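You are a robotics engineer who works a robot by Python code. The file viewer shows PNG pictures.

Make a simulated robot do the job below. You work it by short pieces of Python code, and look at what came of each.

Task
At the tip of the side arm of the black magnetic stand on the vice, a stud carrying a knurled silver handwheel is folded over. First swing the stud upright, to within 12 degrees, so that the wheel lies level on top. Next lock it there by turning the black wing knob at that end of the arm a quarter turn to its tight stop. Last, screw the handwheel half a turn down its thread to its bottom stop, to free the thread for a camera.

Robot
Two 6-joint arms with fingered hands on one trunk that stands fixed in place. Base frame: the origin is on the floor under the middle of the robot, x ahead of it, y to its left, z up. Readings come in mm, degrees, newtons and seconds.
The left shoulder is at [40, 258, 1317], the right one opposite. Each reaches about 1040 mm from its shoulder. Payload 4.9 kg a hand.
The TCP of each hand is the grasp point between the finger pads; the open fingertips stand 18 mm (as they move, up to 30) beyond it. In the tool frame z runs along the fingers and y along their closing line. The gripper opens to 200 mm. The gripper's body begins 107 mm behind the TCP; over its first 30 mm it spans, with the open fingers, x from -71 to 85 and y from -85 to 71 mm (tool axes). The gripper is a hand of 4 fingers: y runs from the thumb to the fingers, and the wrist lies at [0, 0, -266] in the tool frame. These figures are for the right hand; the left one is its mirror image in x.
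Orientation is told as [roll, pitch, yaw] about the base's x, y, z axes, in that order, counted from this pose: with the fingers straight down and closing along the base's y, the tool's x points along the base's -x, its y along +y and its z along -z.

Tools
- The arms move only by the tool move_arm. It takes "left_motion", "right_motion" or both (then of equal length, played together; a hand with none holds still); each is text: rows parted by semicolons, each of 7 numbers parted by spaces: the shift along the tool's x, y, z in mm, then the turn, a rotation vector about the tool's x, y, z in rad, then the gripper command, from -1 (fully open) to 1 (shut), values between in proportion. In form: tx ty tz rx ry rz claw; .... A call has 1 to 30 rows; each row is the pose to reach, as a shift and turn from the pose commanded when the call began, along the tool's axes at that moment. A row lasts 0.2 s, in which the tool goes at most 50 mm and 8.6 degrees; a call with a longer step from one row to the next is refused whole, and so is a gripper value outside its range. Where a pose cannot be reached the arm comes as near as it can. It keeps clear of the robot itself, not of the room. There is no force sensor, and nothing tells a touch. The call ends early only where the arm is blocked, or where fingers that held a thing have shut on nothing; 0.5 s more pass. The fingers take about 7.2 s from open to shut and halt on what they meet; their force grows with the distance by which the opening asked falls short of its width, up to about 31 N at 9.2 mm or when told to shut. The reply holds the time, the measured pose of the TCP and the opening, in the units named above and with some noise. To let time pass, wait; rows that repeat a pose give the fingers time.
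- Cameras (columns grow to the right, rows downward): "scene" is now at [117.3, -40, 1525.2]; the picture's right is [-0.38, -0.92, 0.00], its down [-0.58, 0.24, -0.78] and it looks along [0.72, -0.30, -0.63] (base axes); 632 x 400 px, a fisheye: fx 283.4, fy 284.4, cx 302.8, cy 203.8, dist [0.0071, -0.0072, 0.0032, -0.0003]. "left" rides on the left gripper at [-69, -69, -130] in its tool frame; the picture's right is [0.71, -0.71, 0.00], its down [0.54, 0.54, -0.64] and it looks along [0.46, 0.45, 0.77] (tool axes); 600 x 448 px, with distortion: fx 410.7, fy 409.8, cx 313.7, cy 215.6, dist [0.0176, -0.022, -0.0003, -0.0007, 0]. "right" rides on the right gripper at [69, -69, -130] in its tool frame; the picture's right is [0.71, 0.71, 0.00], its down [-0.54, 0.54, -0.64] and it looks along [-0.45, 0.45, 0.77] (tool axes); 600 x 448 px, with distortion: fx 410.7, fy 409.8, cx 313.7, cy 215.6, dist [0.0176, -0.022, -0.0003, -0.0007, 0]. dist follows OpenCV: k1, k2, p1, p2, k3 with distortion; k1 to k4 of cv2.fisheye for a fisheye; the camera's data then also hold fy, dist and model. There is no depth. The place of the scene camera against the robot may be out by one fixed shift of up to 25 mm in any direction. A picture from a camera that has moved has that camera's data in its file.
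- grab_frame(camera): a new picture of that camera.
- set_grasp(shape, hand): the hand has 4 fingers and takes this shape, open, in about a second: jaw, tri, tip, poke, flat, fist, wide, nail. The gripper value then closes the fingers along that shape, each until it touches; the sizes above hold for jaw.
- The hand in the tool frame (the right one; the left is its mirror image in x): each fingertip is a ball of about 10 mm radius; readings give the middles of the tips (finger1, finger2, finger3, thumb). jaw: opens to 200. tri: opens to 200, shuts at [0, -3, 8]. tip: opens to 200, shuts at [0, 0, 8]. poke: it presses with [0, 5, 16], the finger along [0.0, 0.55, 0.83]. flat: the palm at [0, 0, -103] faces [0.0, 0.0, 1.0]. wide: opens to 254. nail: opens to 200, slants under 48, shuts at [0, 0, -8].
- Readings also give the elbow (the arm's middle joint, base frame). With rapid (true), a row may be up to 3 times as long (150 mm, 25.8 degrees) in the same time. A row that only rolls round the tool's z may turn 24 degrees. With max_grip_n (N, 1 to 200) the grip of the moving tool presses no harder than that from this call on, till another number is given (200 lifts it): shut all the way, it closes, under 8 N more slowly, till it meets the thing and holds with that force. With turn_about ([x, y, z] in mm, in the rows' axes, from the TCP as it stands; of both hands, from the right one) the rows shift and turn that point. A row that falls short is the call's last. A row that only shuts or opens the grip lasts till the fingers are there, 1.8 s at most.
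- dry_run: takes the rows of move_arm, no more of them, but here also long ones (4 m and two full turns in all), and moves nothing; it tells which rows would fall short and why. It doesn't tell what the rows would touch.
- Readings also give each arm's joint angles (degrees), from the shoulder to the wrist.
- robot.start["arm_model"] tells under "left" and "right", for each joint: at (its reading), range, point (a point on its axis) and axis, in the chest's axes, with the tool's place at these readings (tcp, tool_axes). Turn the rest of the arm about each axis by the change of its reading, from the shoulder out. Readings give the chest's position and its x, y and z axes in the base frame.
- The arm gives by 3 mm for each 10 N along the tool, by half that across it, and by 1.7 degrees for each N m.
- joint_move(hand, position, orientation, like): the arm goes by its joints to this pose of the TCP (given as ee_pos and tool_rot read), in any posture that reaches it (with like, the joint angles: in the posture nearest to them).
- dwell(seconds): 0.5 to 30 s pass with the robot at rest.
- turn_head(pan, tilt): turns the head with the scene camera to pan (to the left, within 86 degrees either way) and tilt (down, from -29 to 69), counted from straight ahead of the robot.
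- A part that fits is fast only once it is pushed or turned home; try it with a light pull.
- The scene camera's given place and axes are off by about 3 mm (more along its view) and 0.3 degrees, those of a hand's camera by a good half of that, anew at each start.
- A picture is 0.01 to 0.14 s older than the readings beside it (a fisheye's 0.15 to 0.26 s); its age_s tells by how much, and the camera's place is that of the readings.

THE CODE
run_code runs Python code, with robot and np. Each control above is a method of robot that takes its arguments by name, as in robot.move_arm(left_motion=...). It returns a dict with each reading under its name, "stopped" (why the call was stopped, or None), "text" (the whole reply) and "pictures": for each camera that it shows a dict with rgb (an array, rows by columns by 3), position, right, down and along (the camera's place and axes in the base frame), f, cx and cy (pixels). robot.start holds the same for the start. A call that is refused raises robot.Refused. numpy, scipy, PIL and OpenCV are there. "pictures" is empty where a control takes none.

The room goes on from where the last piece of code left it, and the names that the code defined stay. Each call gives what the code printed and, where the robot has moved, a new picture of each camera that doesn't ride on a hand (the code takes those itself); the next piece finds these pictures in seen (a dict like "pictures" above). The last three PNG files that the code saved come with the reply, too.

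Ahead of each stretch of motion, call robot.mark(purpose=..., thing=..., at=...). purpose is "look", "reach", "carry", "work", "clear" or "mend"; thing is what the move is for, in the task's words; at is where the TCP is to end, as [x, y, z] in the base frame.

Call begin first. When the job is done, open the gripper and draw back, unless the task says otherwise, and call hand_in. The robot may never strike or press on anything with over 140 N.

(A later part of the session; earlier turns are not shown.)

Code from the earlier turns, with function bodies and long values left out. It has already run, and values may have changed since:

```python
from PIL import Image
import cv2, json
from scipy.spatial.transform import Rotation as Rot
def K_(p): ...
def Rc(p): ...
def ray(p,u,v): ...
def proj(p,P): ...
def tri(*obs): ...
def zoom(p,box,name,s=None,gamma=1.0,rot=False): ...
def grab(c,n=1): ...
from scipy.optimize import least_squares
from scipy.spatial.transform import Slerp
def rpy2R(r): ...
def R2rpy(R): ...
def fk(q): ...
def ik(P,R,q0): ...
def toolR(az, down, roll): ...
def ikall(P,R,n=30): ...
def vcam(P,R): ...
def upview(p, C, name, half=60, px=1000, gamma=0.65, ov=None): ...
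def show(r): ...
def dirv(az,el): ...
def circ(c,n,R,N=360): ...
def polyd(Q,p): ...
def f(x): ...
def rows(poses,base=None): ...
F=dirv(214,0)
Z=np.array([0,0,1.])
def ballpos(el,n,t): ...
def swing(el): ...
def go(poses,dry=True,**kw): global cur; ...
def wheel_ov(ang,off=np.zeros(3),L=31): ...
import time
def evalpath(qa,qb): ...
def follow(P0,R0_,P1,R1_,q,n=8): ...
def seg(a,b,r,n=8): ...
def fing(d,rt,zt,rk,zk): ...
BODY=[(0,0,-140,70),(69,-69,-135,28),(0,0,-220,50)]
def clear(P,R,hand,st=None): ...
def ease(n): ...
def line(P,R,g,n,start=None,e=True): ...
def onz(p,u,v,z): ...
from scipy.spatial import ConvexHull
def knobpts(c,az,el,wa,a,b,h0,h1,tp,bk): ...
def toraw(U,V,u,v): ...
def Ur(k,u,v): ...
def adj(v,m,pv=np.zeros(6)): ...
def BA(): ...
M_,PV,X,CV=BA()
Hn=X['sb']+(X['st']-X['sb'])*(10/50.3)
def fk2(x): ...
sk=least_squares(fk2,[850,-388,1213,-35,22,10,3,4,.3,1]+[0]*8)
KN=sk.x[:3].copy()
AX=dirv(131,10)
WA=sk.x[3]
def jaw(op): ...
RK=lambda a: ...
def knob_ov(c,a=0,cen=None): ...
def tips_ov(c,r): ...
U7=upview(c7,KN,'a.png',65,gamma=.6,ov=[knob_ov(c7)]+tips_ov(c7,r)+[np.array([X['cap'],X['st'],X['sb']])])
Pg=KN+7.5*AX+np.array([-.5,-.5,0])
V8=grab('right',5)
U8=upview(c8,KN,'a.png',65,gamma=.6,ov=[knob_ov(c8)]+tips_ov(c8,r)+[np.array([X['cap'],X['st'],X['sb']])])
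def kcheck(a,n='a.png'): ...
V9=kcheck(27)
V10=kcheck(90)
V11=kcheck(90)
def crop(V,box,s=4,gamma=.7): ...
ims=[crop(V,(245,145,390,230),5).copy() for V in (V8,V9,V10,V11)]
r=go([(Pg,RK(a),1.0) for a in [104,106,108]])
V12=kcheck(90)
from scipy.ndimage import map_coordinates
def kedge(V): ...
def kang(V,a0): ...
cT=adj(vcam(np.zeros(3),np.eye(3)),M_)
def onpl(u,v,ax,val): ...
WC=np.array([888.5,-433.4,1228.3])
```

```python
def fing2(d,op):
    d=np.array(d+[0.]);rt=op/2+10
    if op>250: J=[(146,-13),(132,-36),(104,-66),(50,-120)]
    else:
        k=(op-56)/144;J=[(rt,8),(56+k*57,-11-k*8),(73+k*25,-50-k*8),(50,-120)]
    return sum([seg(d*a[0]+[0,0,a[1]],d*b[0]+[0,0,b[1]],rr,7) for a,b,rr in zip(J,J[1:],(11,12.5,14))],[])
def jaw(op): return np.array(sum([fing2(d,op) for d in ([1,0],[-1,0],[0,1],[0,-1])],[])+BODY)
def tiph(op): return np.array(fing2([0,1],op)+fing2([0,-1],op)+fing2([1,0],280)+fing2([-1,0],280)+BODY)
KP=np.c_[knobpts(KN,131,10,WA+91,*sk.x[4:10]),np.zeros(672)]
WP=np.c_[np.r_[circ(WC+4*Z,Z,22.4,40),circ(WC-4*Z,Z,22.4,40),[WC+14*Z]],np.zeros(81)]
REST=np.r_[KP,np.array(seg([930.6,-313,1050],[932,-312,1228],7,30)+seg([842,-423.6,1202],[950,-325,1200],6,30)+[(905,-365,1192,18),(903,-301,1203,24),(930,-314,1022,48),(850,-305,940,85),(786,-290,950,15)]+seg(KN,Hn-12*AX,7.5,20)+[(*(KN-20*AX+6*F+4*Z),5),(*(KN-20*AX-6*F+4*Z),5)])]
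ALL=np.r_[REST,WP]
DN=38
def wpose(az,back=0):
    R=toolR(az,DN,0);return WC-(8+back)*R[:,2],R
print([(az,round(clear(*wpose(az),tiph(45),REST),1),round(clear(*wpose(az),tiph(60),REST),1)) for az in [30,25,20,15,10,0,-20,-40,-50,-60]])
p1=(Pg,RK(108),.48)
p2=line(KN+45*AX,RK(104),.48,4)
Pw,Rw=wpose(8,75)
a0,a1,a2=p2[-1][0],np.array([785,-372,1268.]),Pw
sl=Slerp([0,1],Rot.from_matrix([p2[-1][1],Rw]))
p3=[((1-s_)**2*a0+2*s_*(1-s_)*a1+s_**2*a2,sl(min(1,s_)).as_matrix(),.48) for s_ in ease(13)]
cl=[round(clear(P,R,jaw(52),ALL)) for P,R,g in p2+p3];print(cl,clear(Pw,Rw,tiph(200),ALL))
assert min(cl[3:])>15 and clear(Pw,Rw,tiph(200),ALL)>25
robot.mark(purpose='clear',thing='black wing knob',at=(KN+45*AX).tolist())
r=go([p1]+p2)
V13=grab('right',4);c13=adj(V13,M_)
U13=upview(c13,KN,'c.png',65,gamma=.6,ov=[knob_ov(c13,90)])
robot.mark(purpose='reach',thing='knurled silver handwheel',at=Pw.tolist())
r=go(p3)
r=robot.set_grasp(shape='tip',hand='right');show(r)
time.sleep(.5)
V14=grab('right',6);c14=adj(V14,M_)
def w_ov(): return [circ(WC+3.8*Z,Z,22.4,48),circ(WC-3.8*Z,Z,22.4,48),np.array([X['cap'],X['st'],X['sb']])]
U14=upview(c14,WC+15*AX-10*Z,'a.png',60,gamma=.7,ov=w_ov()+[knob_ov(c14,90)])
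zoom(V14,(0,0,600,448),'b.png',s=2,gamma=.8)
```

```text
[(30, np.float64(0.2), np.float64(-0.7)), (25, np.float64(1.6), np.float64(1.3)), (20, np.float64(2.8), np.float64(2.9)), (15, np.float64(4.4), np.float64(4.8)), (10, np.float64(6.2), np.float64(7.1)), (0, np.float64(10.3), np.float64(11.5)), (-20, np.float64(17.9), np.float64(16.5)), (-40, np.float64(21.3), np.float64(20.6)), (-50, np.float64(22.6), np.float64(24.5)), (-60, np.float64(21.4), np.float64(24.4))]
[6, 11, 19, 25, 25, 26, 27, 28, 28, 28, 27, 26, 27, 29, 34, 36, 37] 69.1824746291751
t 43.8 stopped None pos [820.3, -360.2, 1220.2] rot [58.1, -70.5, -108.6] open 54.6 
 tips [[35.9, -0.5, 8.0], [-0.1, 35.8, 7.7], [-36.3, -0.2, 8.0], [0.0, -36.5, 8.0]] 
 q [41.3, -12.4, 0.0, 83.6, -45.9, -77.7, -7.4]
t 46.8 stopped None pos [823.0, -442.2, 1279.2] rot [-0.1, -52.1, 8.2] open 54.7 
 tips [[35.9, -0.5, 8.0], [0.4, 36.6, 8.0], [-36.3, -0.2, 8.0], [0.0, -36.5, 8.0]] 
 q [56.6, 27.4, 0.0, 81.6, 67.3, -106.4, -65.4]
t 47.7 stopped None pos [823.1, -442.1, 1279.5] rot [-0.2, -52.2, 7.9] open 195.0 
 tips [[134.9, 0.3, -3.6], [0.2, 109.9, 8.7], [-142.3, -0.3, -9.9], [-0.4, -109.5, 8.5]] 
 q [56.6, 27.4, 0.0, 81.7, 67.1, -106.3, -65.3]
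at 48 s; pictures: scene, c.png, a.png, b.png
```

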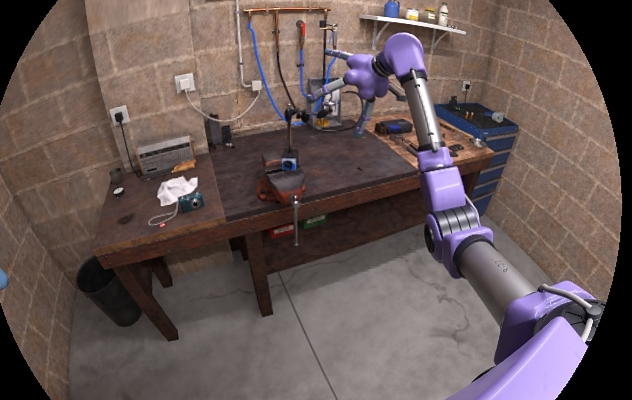

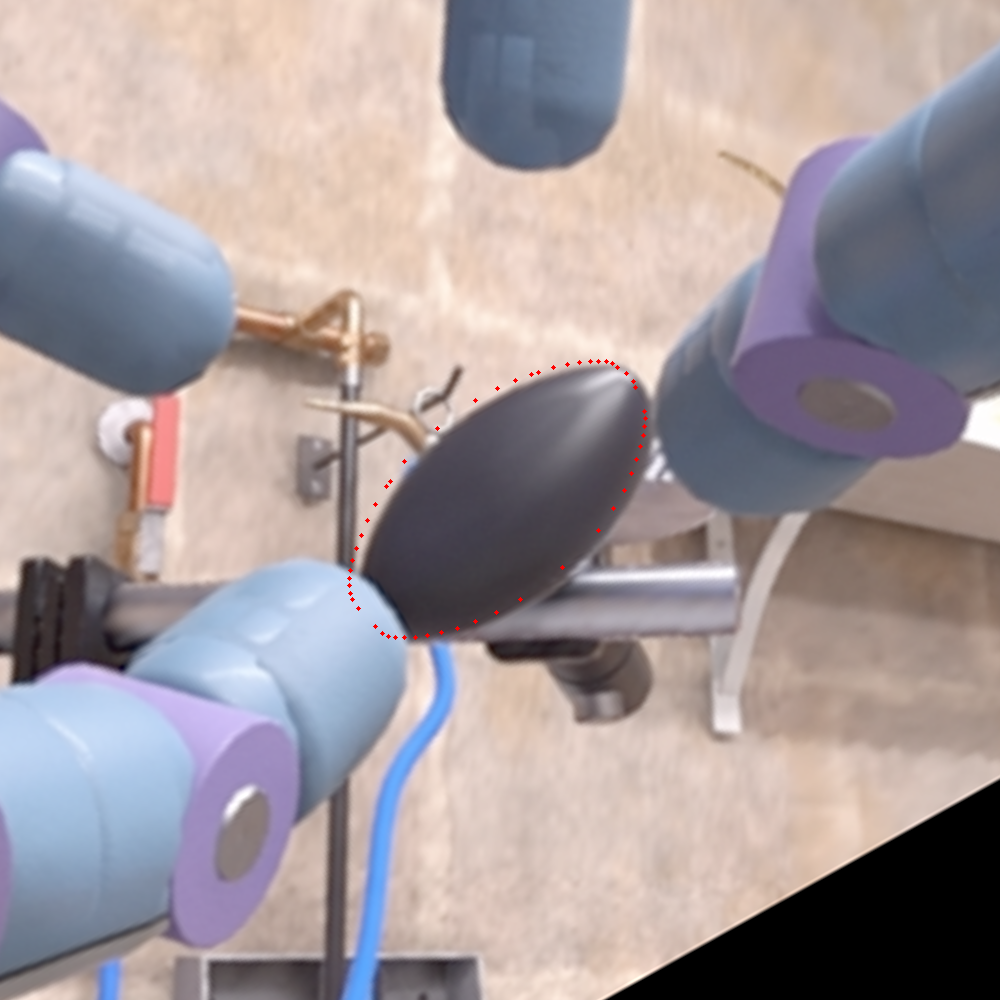

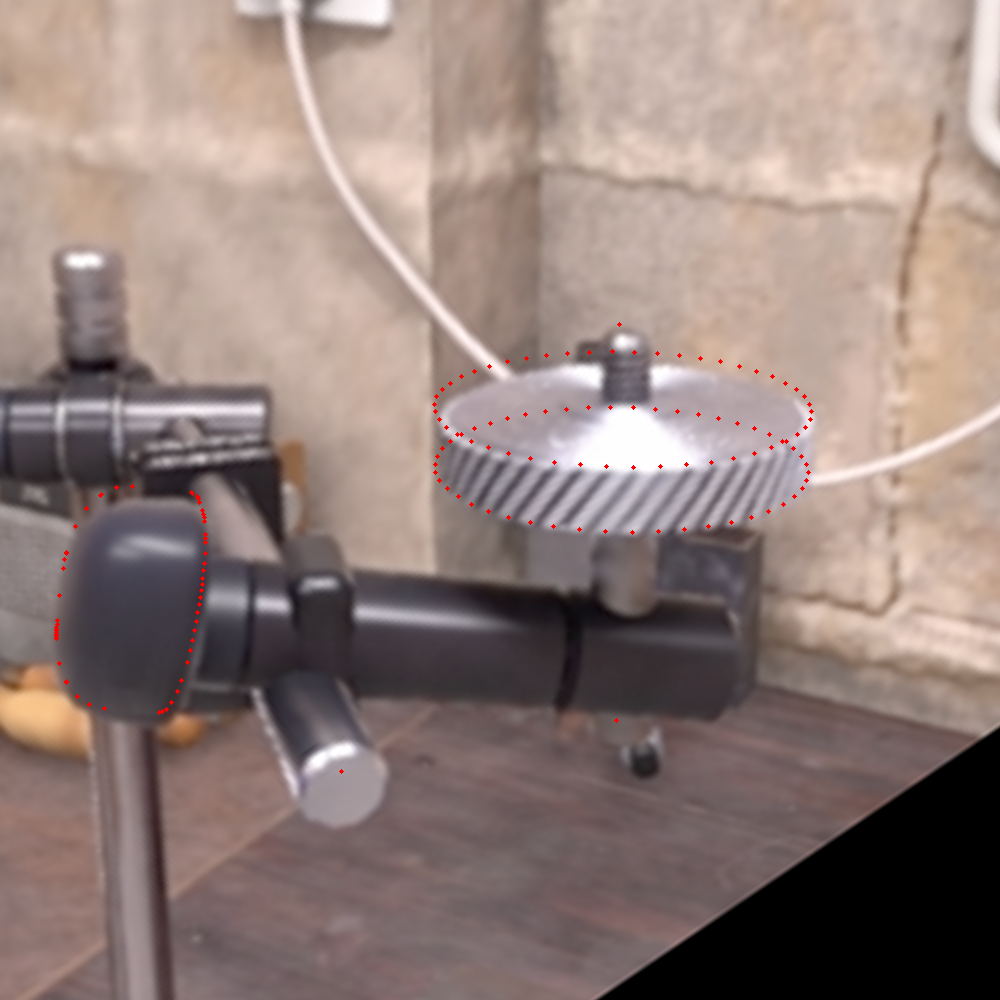

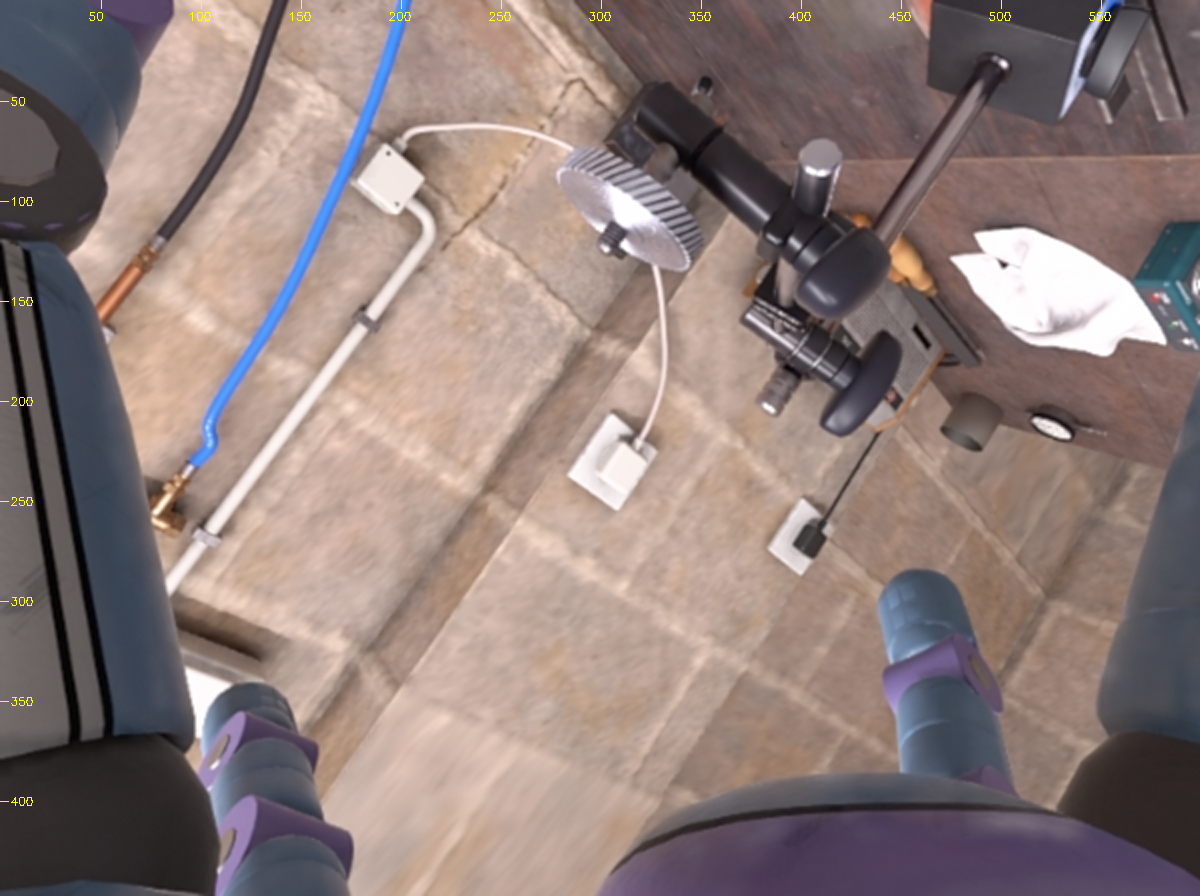

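```python
Xw,e=tri((U14,628,416),(U7,653,220),(U8,694,223));print(Xw,e)
WC=(Xw-3.9*Z+WC)/2;print(WC)
P,R=wpose(12)
poses=line(P,R,.43,26)
print([round(clear(P_,R_,tiph(max(57,200-27*.2*i)),ALL)) for i,(P_,R_,g) in enumerate(poses)])
robot.mark(purpose='reach',thing='knurled silver handwheel',at=P.tolist())
r=go(poses)
time.sleep(.5)
V15=grab('right',6);c15=adj(V15,M_)
U15=upview(c15,WC,'a.png',55,gamma=.8,ov=w_ov()+tips_ov(c15,r))
zoom(V15,(0,0,600,448),'b.png',s=2,gamma=.8)
```

```text
[ 887.8 -434.8 1231.4] [0.4, 0.6, 0.4]
[ 888.15 -434.1  1227.9 ]
[68, 65, 62, 59, 55, 52, 48, 44, 40, 37, 33, 29, 26, 23, 20, 17, 14, 12, 11, 10, 9, 9, 8, 8, 7, 6]
t 53.4 stopped None pos [881.1, -434.8, 1234.4] rot [0.1, -51.8, 12.1] open 56.4 
 tips [[145.2, -0.7, -12.9], [0.5, 38.6, 8.1], [-146.4, 0.2, -12.5], [-0.2, -37.6, 7.6]] 
 q [60.3, 23.3, 0.0, 66.9, 61.8, -95.2, -79.9]
at 53 s; pictures: scene, a.png, b.png
```

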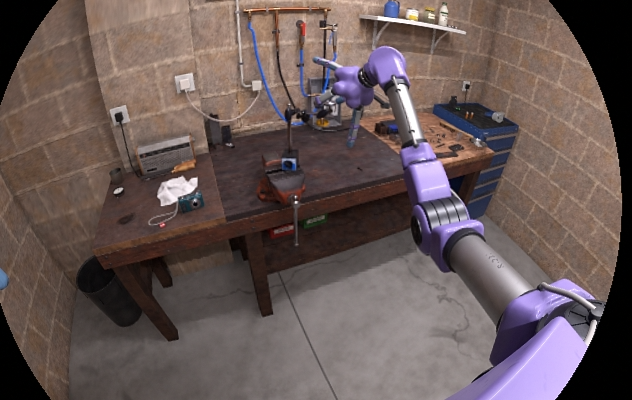

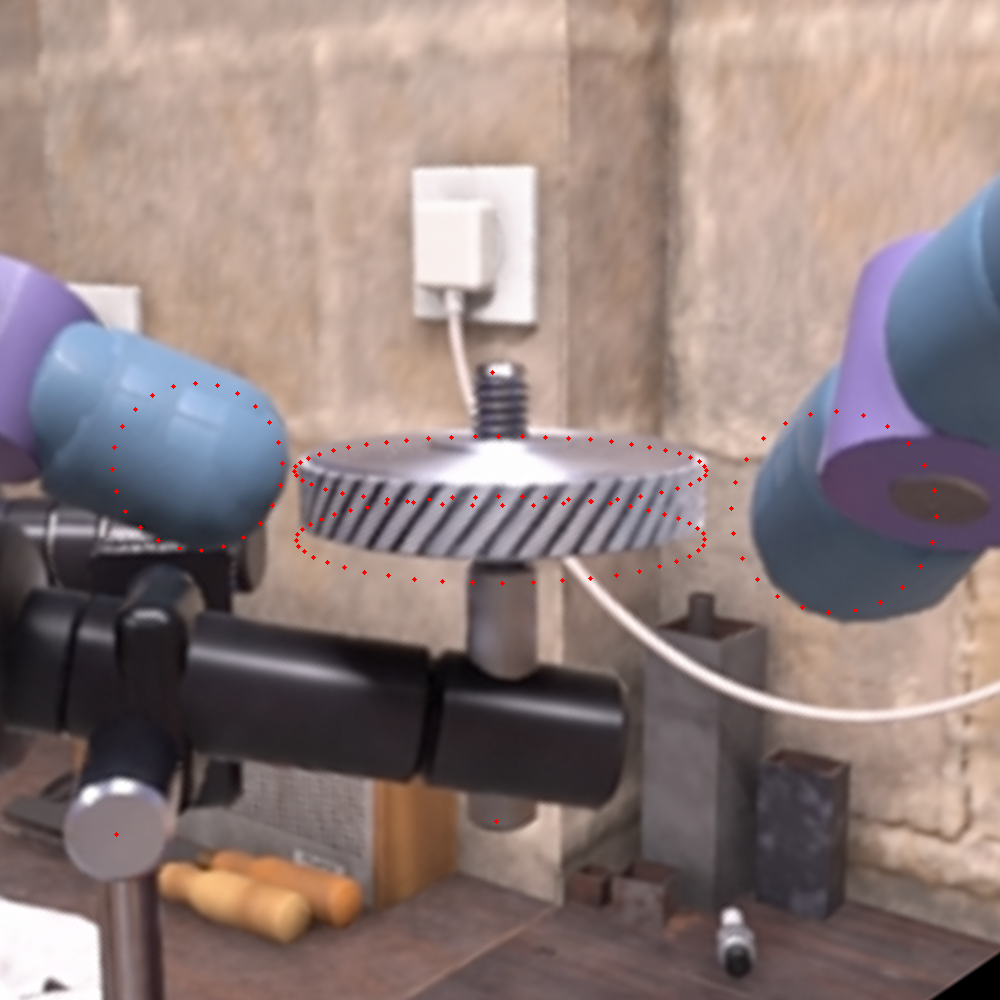

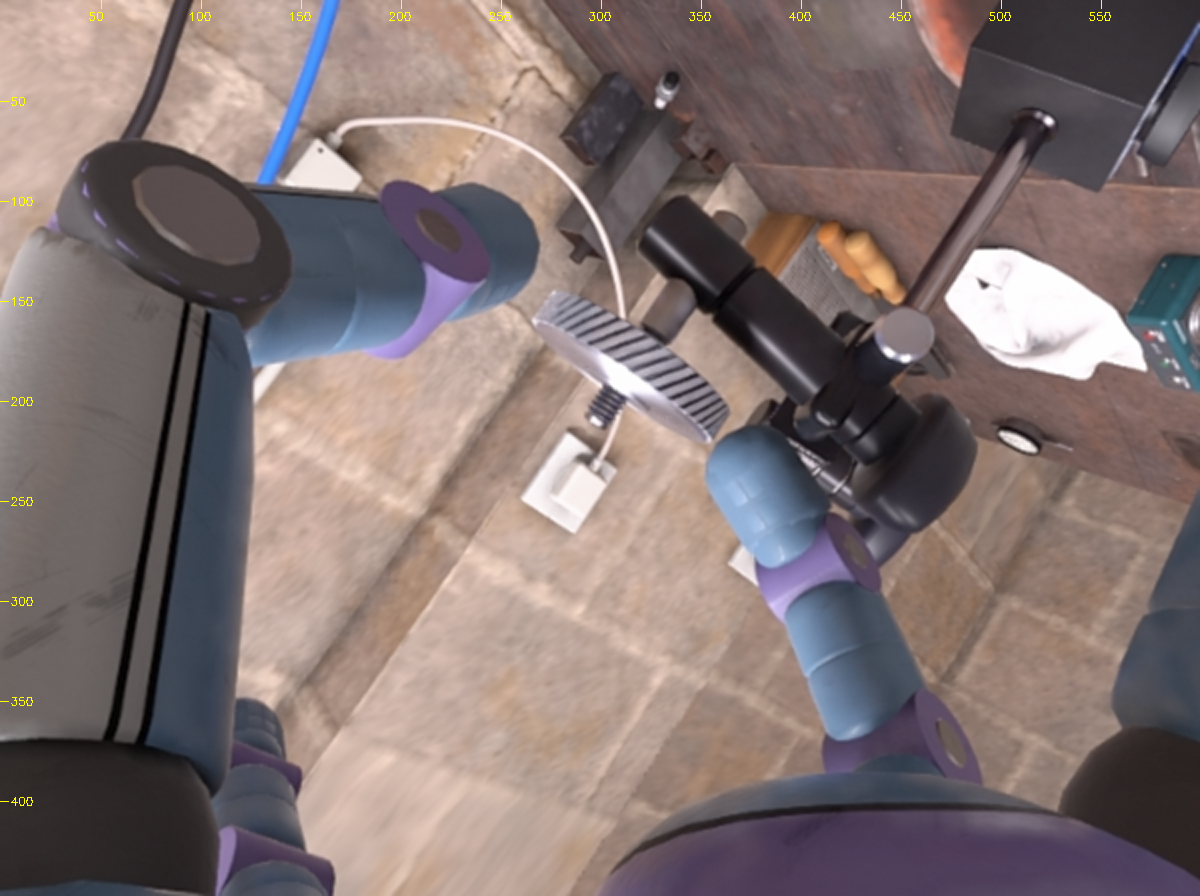

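```python
robot.mark(purpose='work',thing='knurled silver handwheel: screw it down',at=wpose(-58)[0].tolist())
r=go([(*wpose(12),1.0)],max_grip_n=11)
time.sleep(.4)
def wlook(name):
    time.sleep(.4);V=grab('right',6);c=adj(V,M_);U=upview(c,WC,name,45,gamma=.9);return V,c,U
Wa=wlook('a.png')
if 40<r['right_opening']<48:
    r=go([(*wpose(12-70*s_),1.0) for s_ in ease(15)])
    Wb=wlook('b.png')
```

```text
t 55.1 stopped None pos [883.0, -436.6, 1232.4] rot [0.0, -51.8, 12.0] open 35.8 
 tips [[130.7, -0.9, -2.2], [0.2, 27.8, 7.1], [-126.0, -0.6, 2.2], [0.2, -26.9, 9.2]] 
 q [60.3, 23.3, 0.0, 66.8, 61.6, -95.0, -79.9]
at 55 s; pictures: scene, a.png
```

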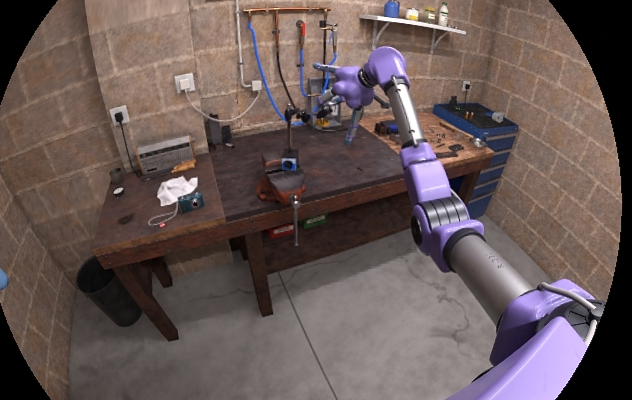

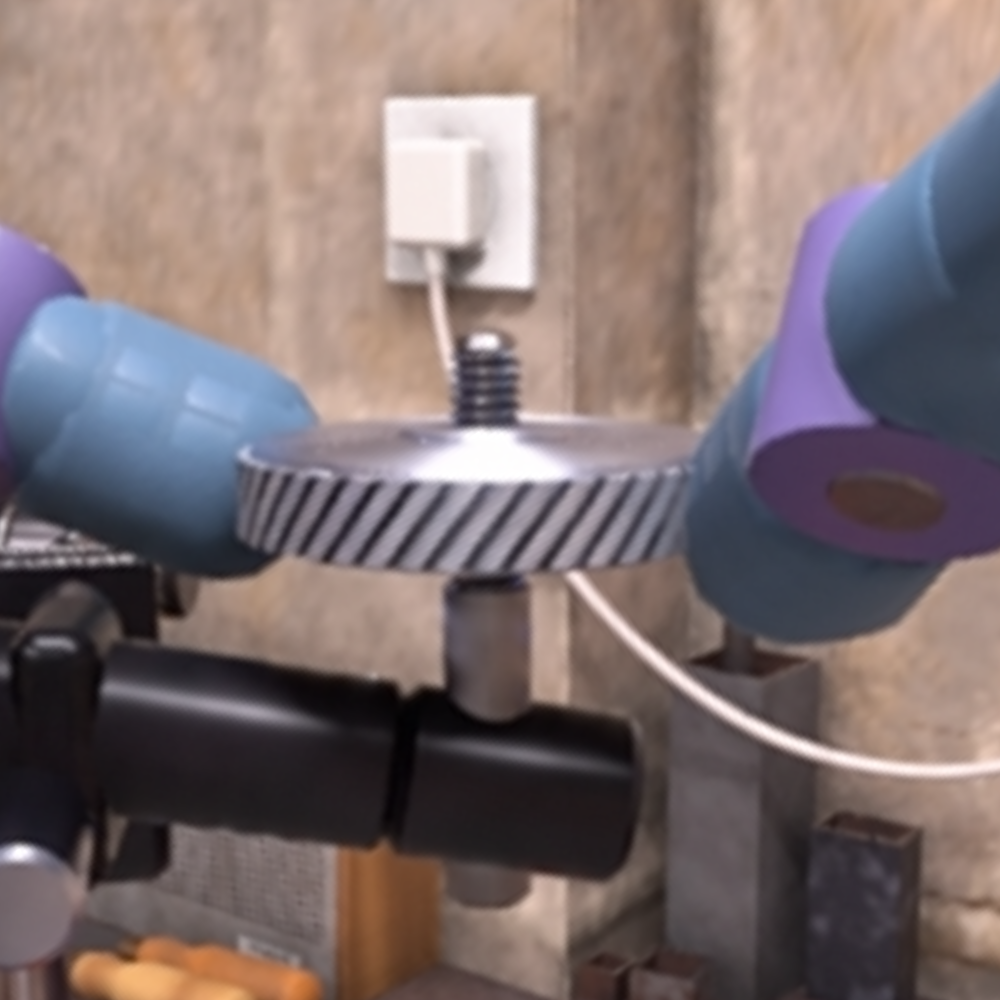

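```python
V,c,U=wlook('a.png')
upview(c,WC,'a.png',55,gamma=.8,ov=w_ov()+tips_ov(c,r))
zoom(V,(0,0,600,448),'b.png',s=2,gamma=.8)
zoom(grab('scene',6),(270,40,420,170),'c.png',gamma=.8)
```

```text
at 55 s; pictures: a.png, b.png, c.png
```

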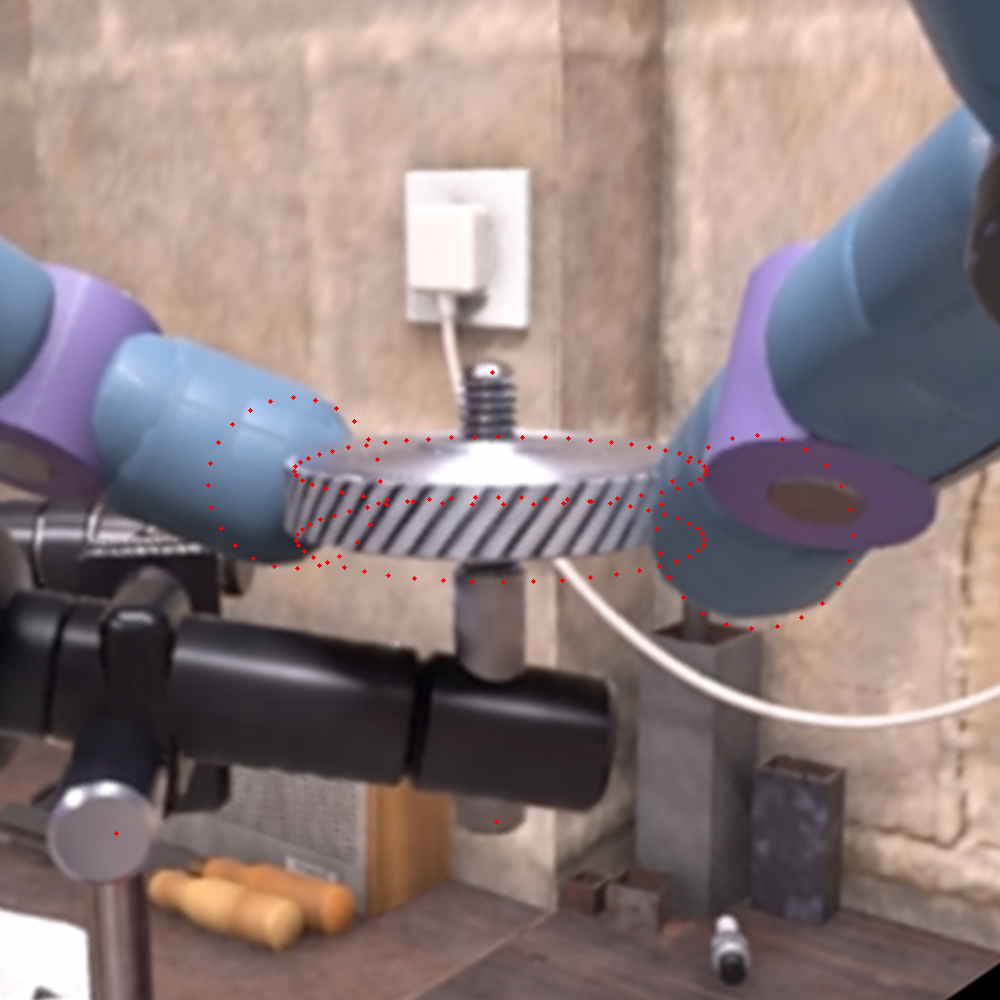

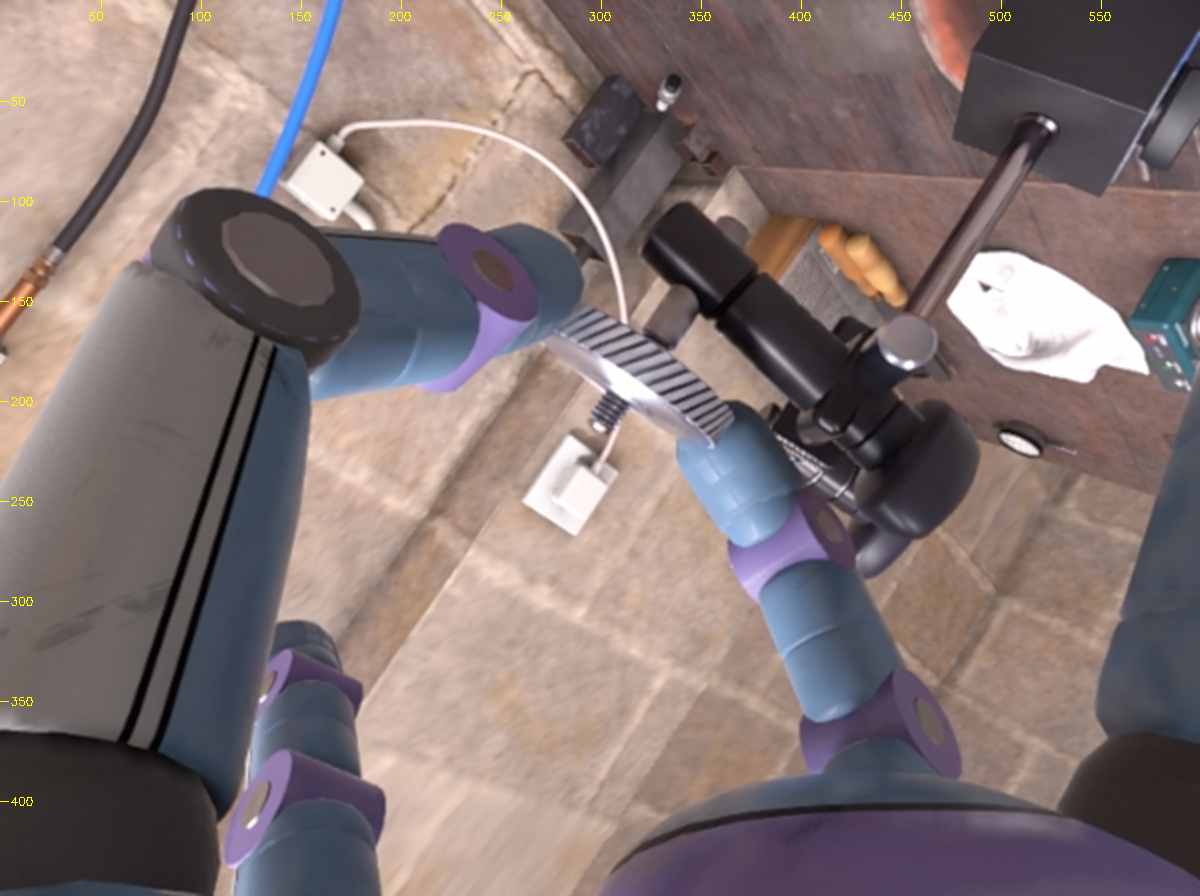

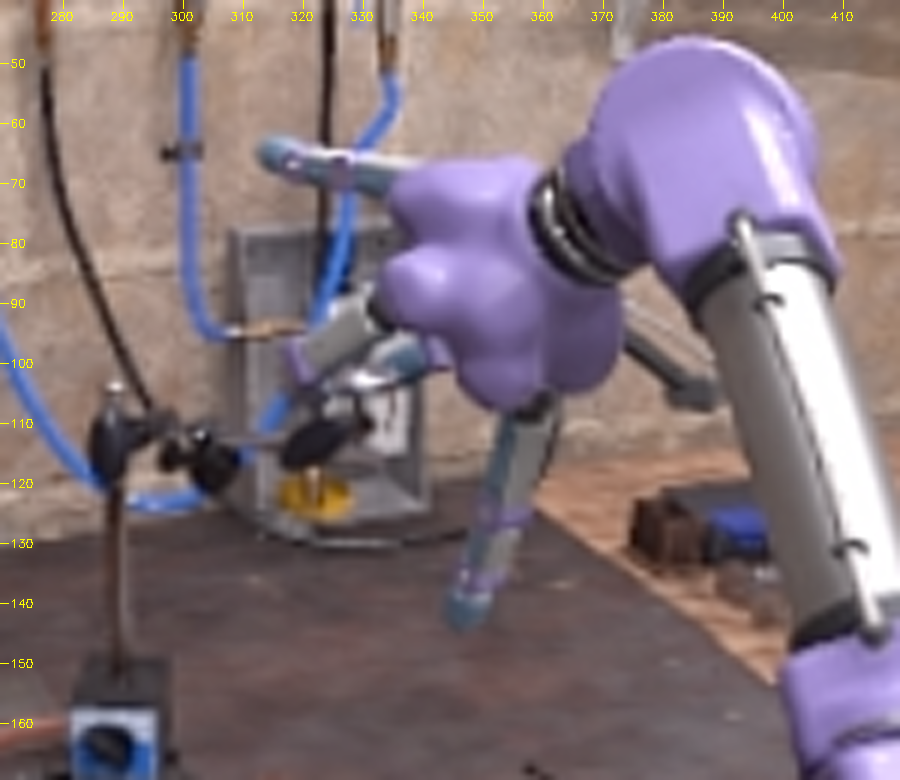

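```python
def tiph2(op,ro):
    k=(146-ro)/36;A=np.array(fing2([1,0],280)+fing2([-1,0],280));B=np.array(fing2([1,0],200)+fing2([-1,0],200))
    return np.r_[np.array(fing2([0,1],op)+fing2([0,-1],op)+BODY),A+(B-A)*k]
for ro in [146,128,110,95]: print(ro,[round(clear(*wpose(az),tiph2(36,ro),REST)) for az in [0,-10,-20,-30,-40,-50,-58]])
r=go([(*wpose(a),1.0) for a in [9,4,-1,-5]])
Wb=wlook('a.png')
if r['right_fingertips'][0][0]>122:
    r=go([(*wpose(a),1.0) for a in [-9,-14.5,-20,-25.5,-31,-36.5,-42,-47,-51.5,-55,-58]])
    Wc=wlook('b.png')
```

```text
146 [9, 14, 16, 18, 20, 20, 19]
128 [9, 14, 16, 18, 20, 20, 19]
110 [9, 14, 16, 18, 20, 20, 19]
95 [9, 14, 16, 18, 20, 20, 19]
t 56.3 stopped None pos [882.4, -434.4, 1233.2] rot [0.0, -52.0, -4.8] open 35.6 
 tips [[115.8, 0.1, 6.2], [0.4, 27.3, 8.1], [-123.1, -0.1, 3.7], [0.2, -26.9, 9.2]] 
 q [57.9, 17.8, 0.0, 73.3, 43.0, -95.5, -62.7]
at 56 s; pictures: scene, a.png
```

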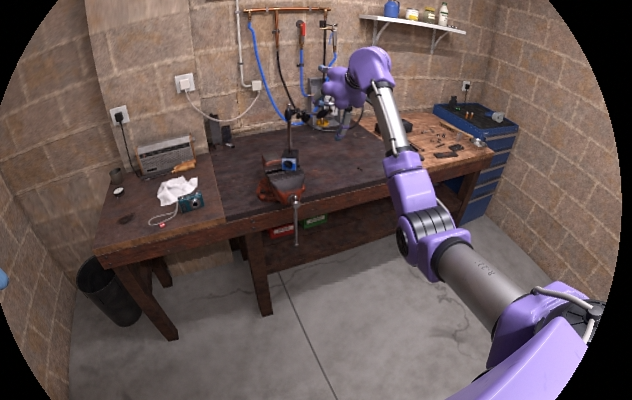

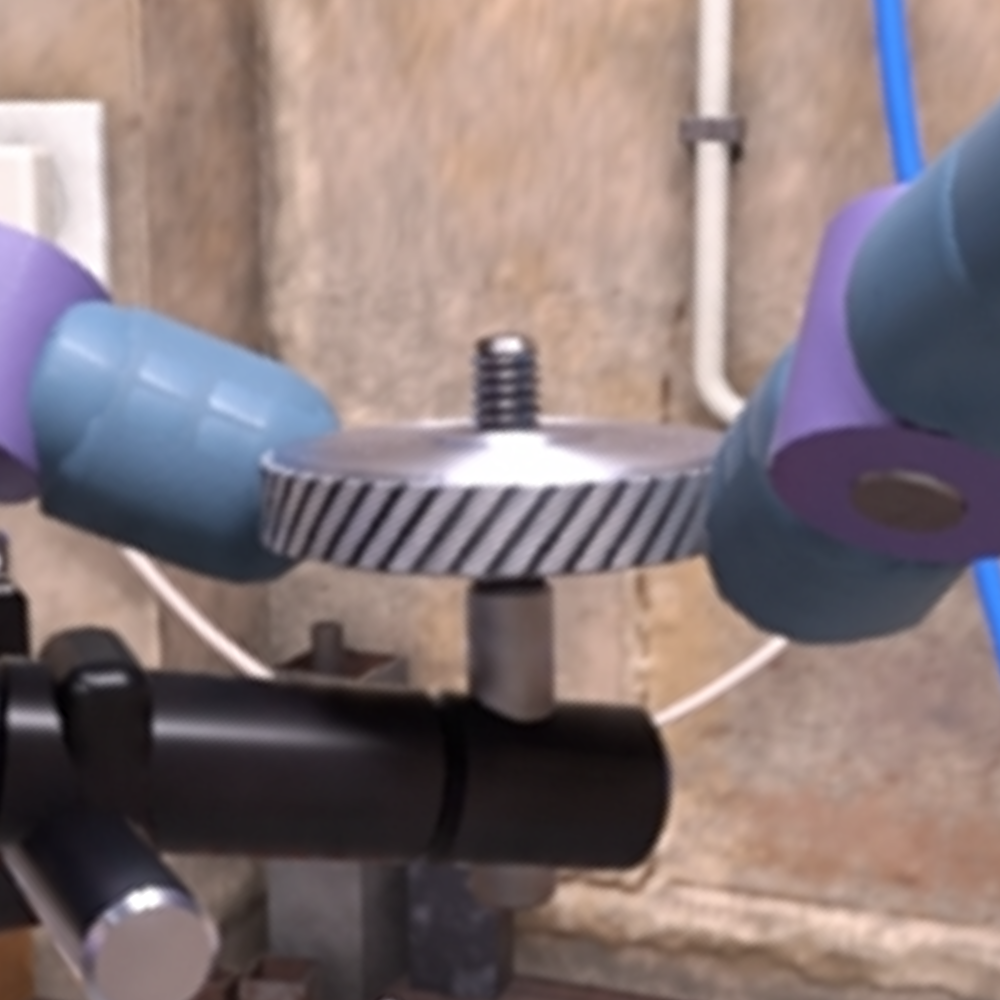

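```python
for op in [200,160,130,100]: print(op/2+10,[round(clear(*wpose(az),np.array(fing2([1,0],op)),REST)) for az in [0,-10,-20,-30,-40,-50,-58]])
r=go([(*wpose(a),.72) for a in [-9,-15,-21,-27,-32]])
Wc=wlook('a.png')
if r['right_fingertips'][0][0]>98 and r['right_opening']<39:
    r=go([(*wpose(a),.72) for a in [-37,-43,-49,-54,-58]])
    Wd=wlook('b.png')
```

```text
110.0 [45, 43, 42, 37, 33, 31, 29]
90.0 [29, 28, 28, 27, 22, 19, 17]
75.0 [17, 15, 16, 16, 13, 9, 7]
60.0 [6, 3, 3, 4, 3, -1, -2]
t 57.6 stopped None pos [880.5, -431.7, 1234.0] rot [-0.2, -51.9, -31.8] open 35.4 
 tips [[115.8, 0.1, 6.2], [0.4, 27.3, 8.1], [-123.1, -0.1, 3.7], [0.2, -26.9, 9.2]] 
 q [61.0, 6.6, 0.0, 68.9, 12.0, -99.2, -37.8]
t 59.0 stopped None pos [885.4, -431.1, 1232.4] rot [0.0, -52.2, -58.1] open 35.4 
 tips [[115.8, 0.1, 6.2], [0.1, 27.7, 8.0], [-123.1, -0.1, 3.7], [0.2, -26.9, 9.2]] 
 q [73.0, -0.6, 0.0, 44.8, -10.6, -103.3, -8.4]
at 59 s; pictures: scene, a.png, b.png
```

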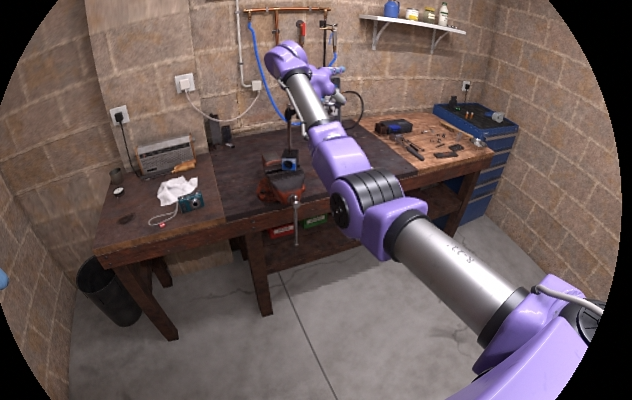

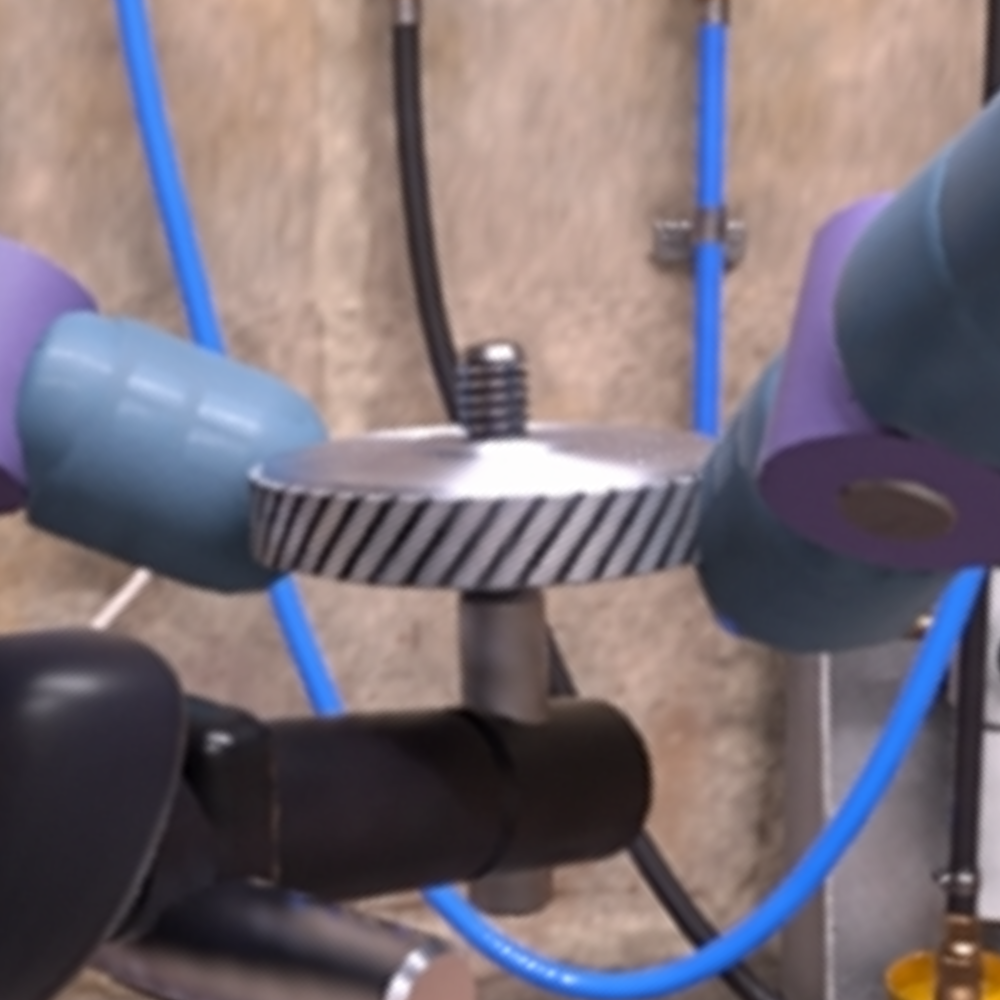

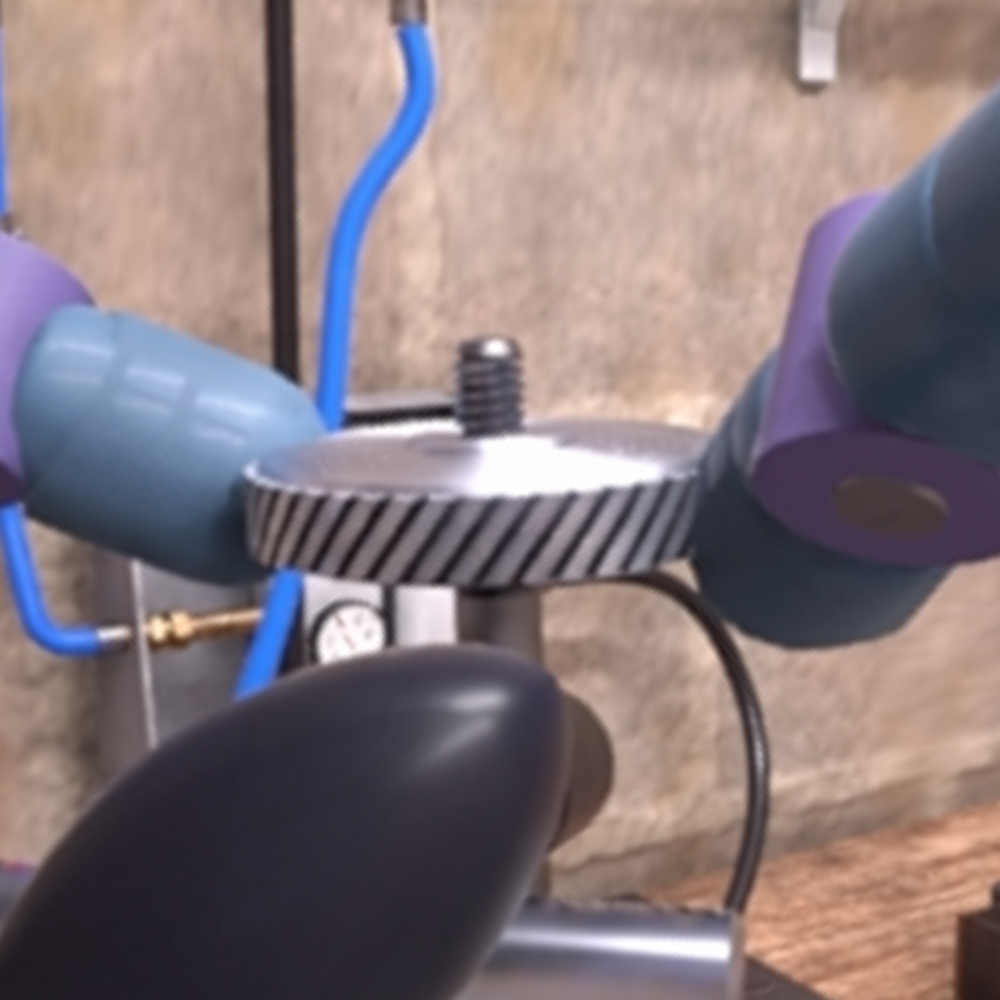

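```python
def knurl(V):
    # knurl profile along the rim, in the hand's own frame
    c=adj(vcam(*wpose(0)),M_);th=np.arange(165,265,.25)
    g=V['rgb'].astype(np.float32).mean(2);out=[]
    for dz in np.linspace(6,-4,41):
        Q=WC+22.2*np.array([dirv(t,0) for t in th])+dz*Z;uv=proj(c,Q);out.append(map_coordinates(g,[uv[:,1],uv[:,0]],order=3))
    return np.array(out)
def kimg(Ws,name):
    a=np.vstack([np.vstack([knurl(W[0]),np.full((2,400),255)]) for W in Ws]);Image.fromarray(cv2.resize(np.clip(a*1.3,0,255).astype(np.uint8),None,fx=3,fy=4,interpolation=cv2.INTER_CUBIC)).save(name)
kimg([Wa,Wb,Wc,Wd],'a.png')
ims=[crop(W[0],(260,130,390,240),5,.9) for W in (Wa,Wb,Wc,Wd)]
Image.fromarray(np.vstack([np.hstack(ims[:2]),np.hstack(ims[2:])])).save('b.png')
```

```text
at 59 s; pictures: a.png, b.png
```

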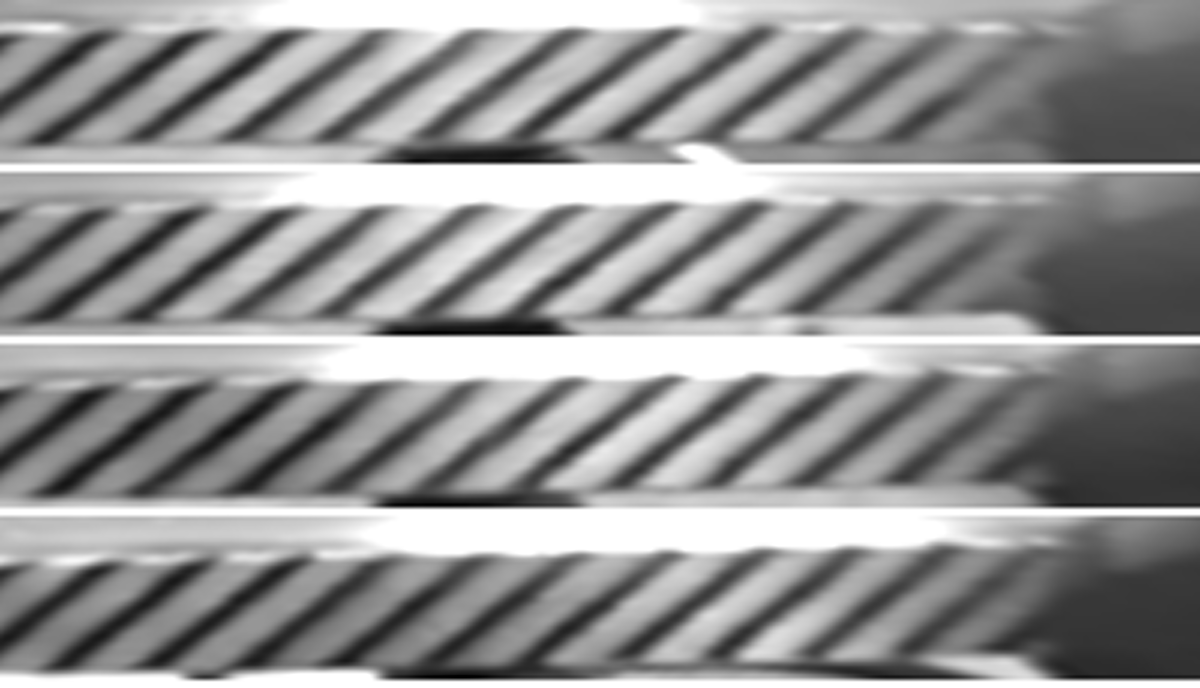

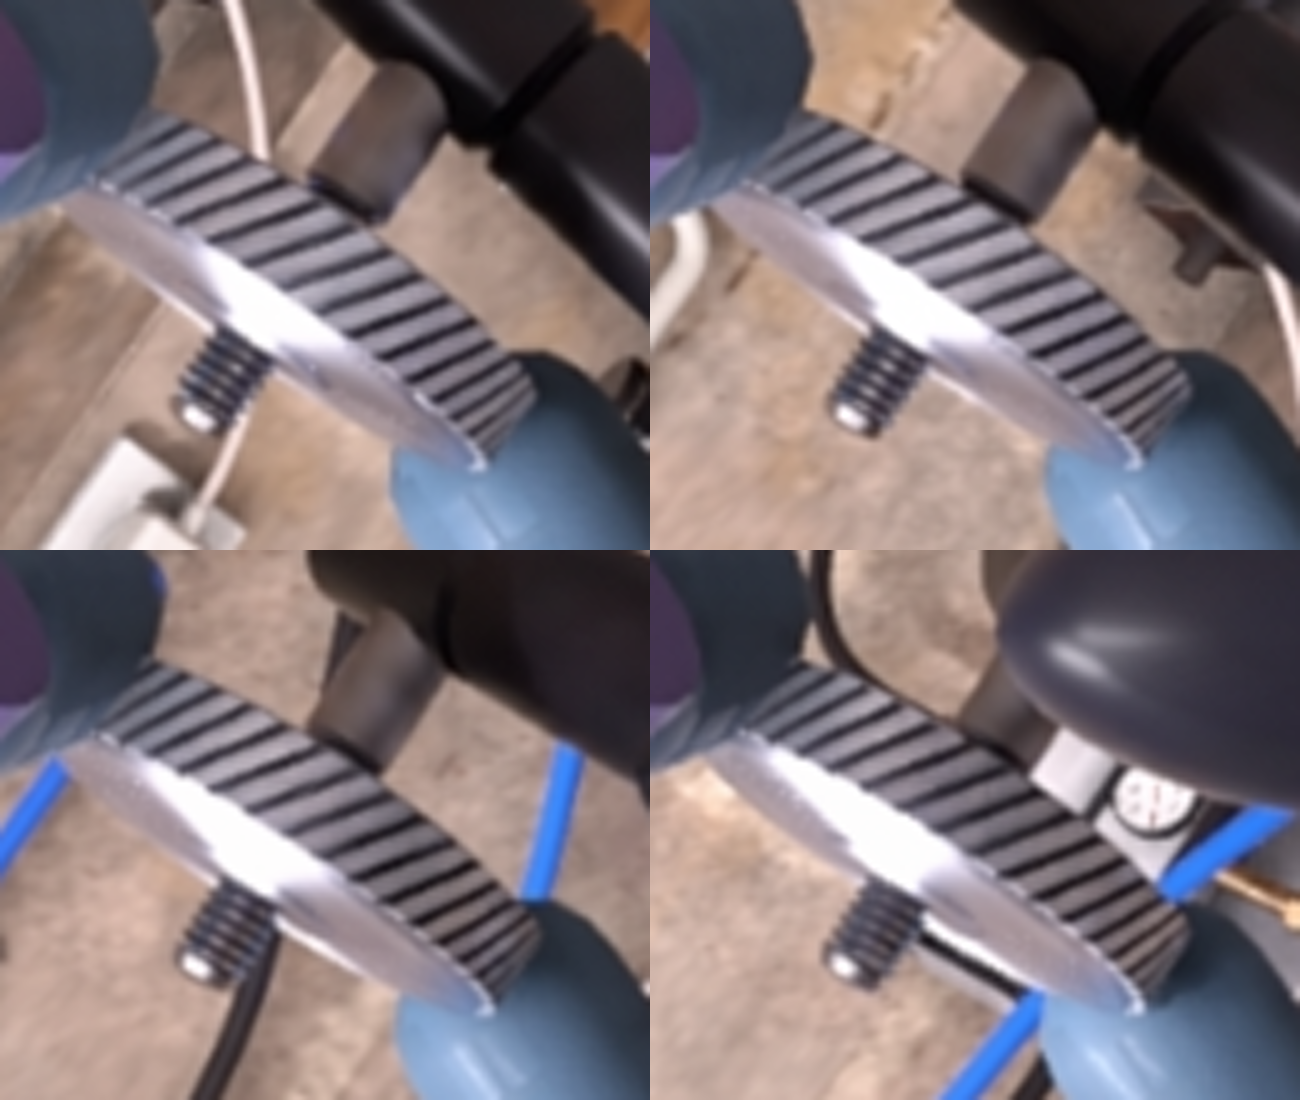

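```python
robot.mark(purpose='reach',thing='knurled silver handwheel: fresh grip for the next stroke',at=wpose(12)[0].tolist())
r=go([(*wpose(-58),.44)]+[(*wpose(-58+70*s_),.44) for s_ in ease(11)]+[(*wpose(12),.44),(*wpose(12),.72)])
We=wlook('a.png')
robot.mark(purpose='work',thing='knurled silver handwheel: screw it down',at=wpose(-58)[0].tolist())
if 32<r['right_opening']<42:
    r=go([(*wpose(12-70*s_),.72) for s_ in ease(14)])
    Wf=wlook('b.png')
    kimg([Wa,Wd,We,Wf],'c.png')
```

```text
t 63.5 stopped None pos [882.4, -436.3, 1233.2] rot [-0.1, -52.1, 11.8] open 40.4 
 tips [[133.5, -0.3, -3.7], [-0.7, 27.6, 6.5], [-134.3, 0.4, -3.6], [0.4, -27.5, 6.5]] 
 q [60.0, 23.2, 0.0, 67.3, 61.3, -94.8, -79.6]
t 66.9 stopped None pos [884.6, -429.9, 1234.3] rot [0.0, -52.1, -57.9] open 40.4 
 tips [[115.7, 0.0, 5.5], [-0.7, 27.6, 6.5], [-116.8, 0.2, 5.5], [0.4, -27.5, 6.5]] 
 q [73.0, -0.5, 0.0, 44.8, -10.1, -103.3, -8.6]
at 67 s; pictures: scene, a.png, b.png, c.png
```

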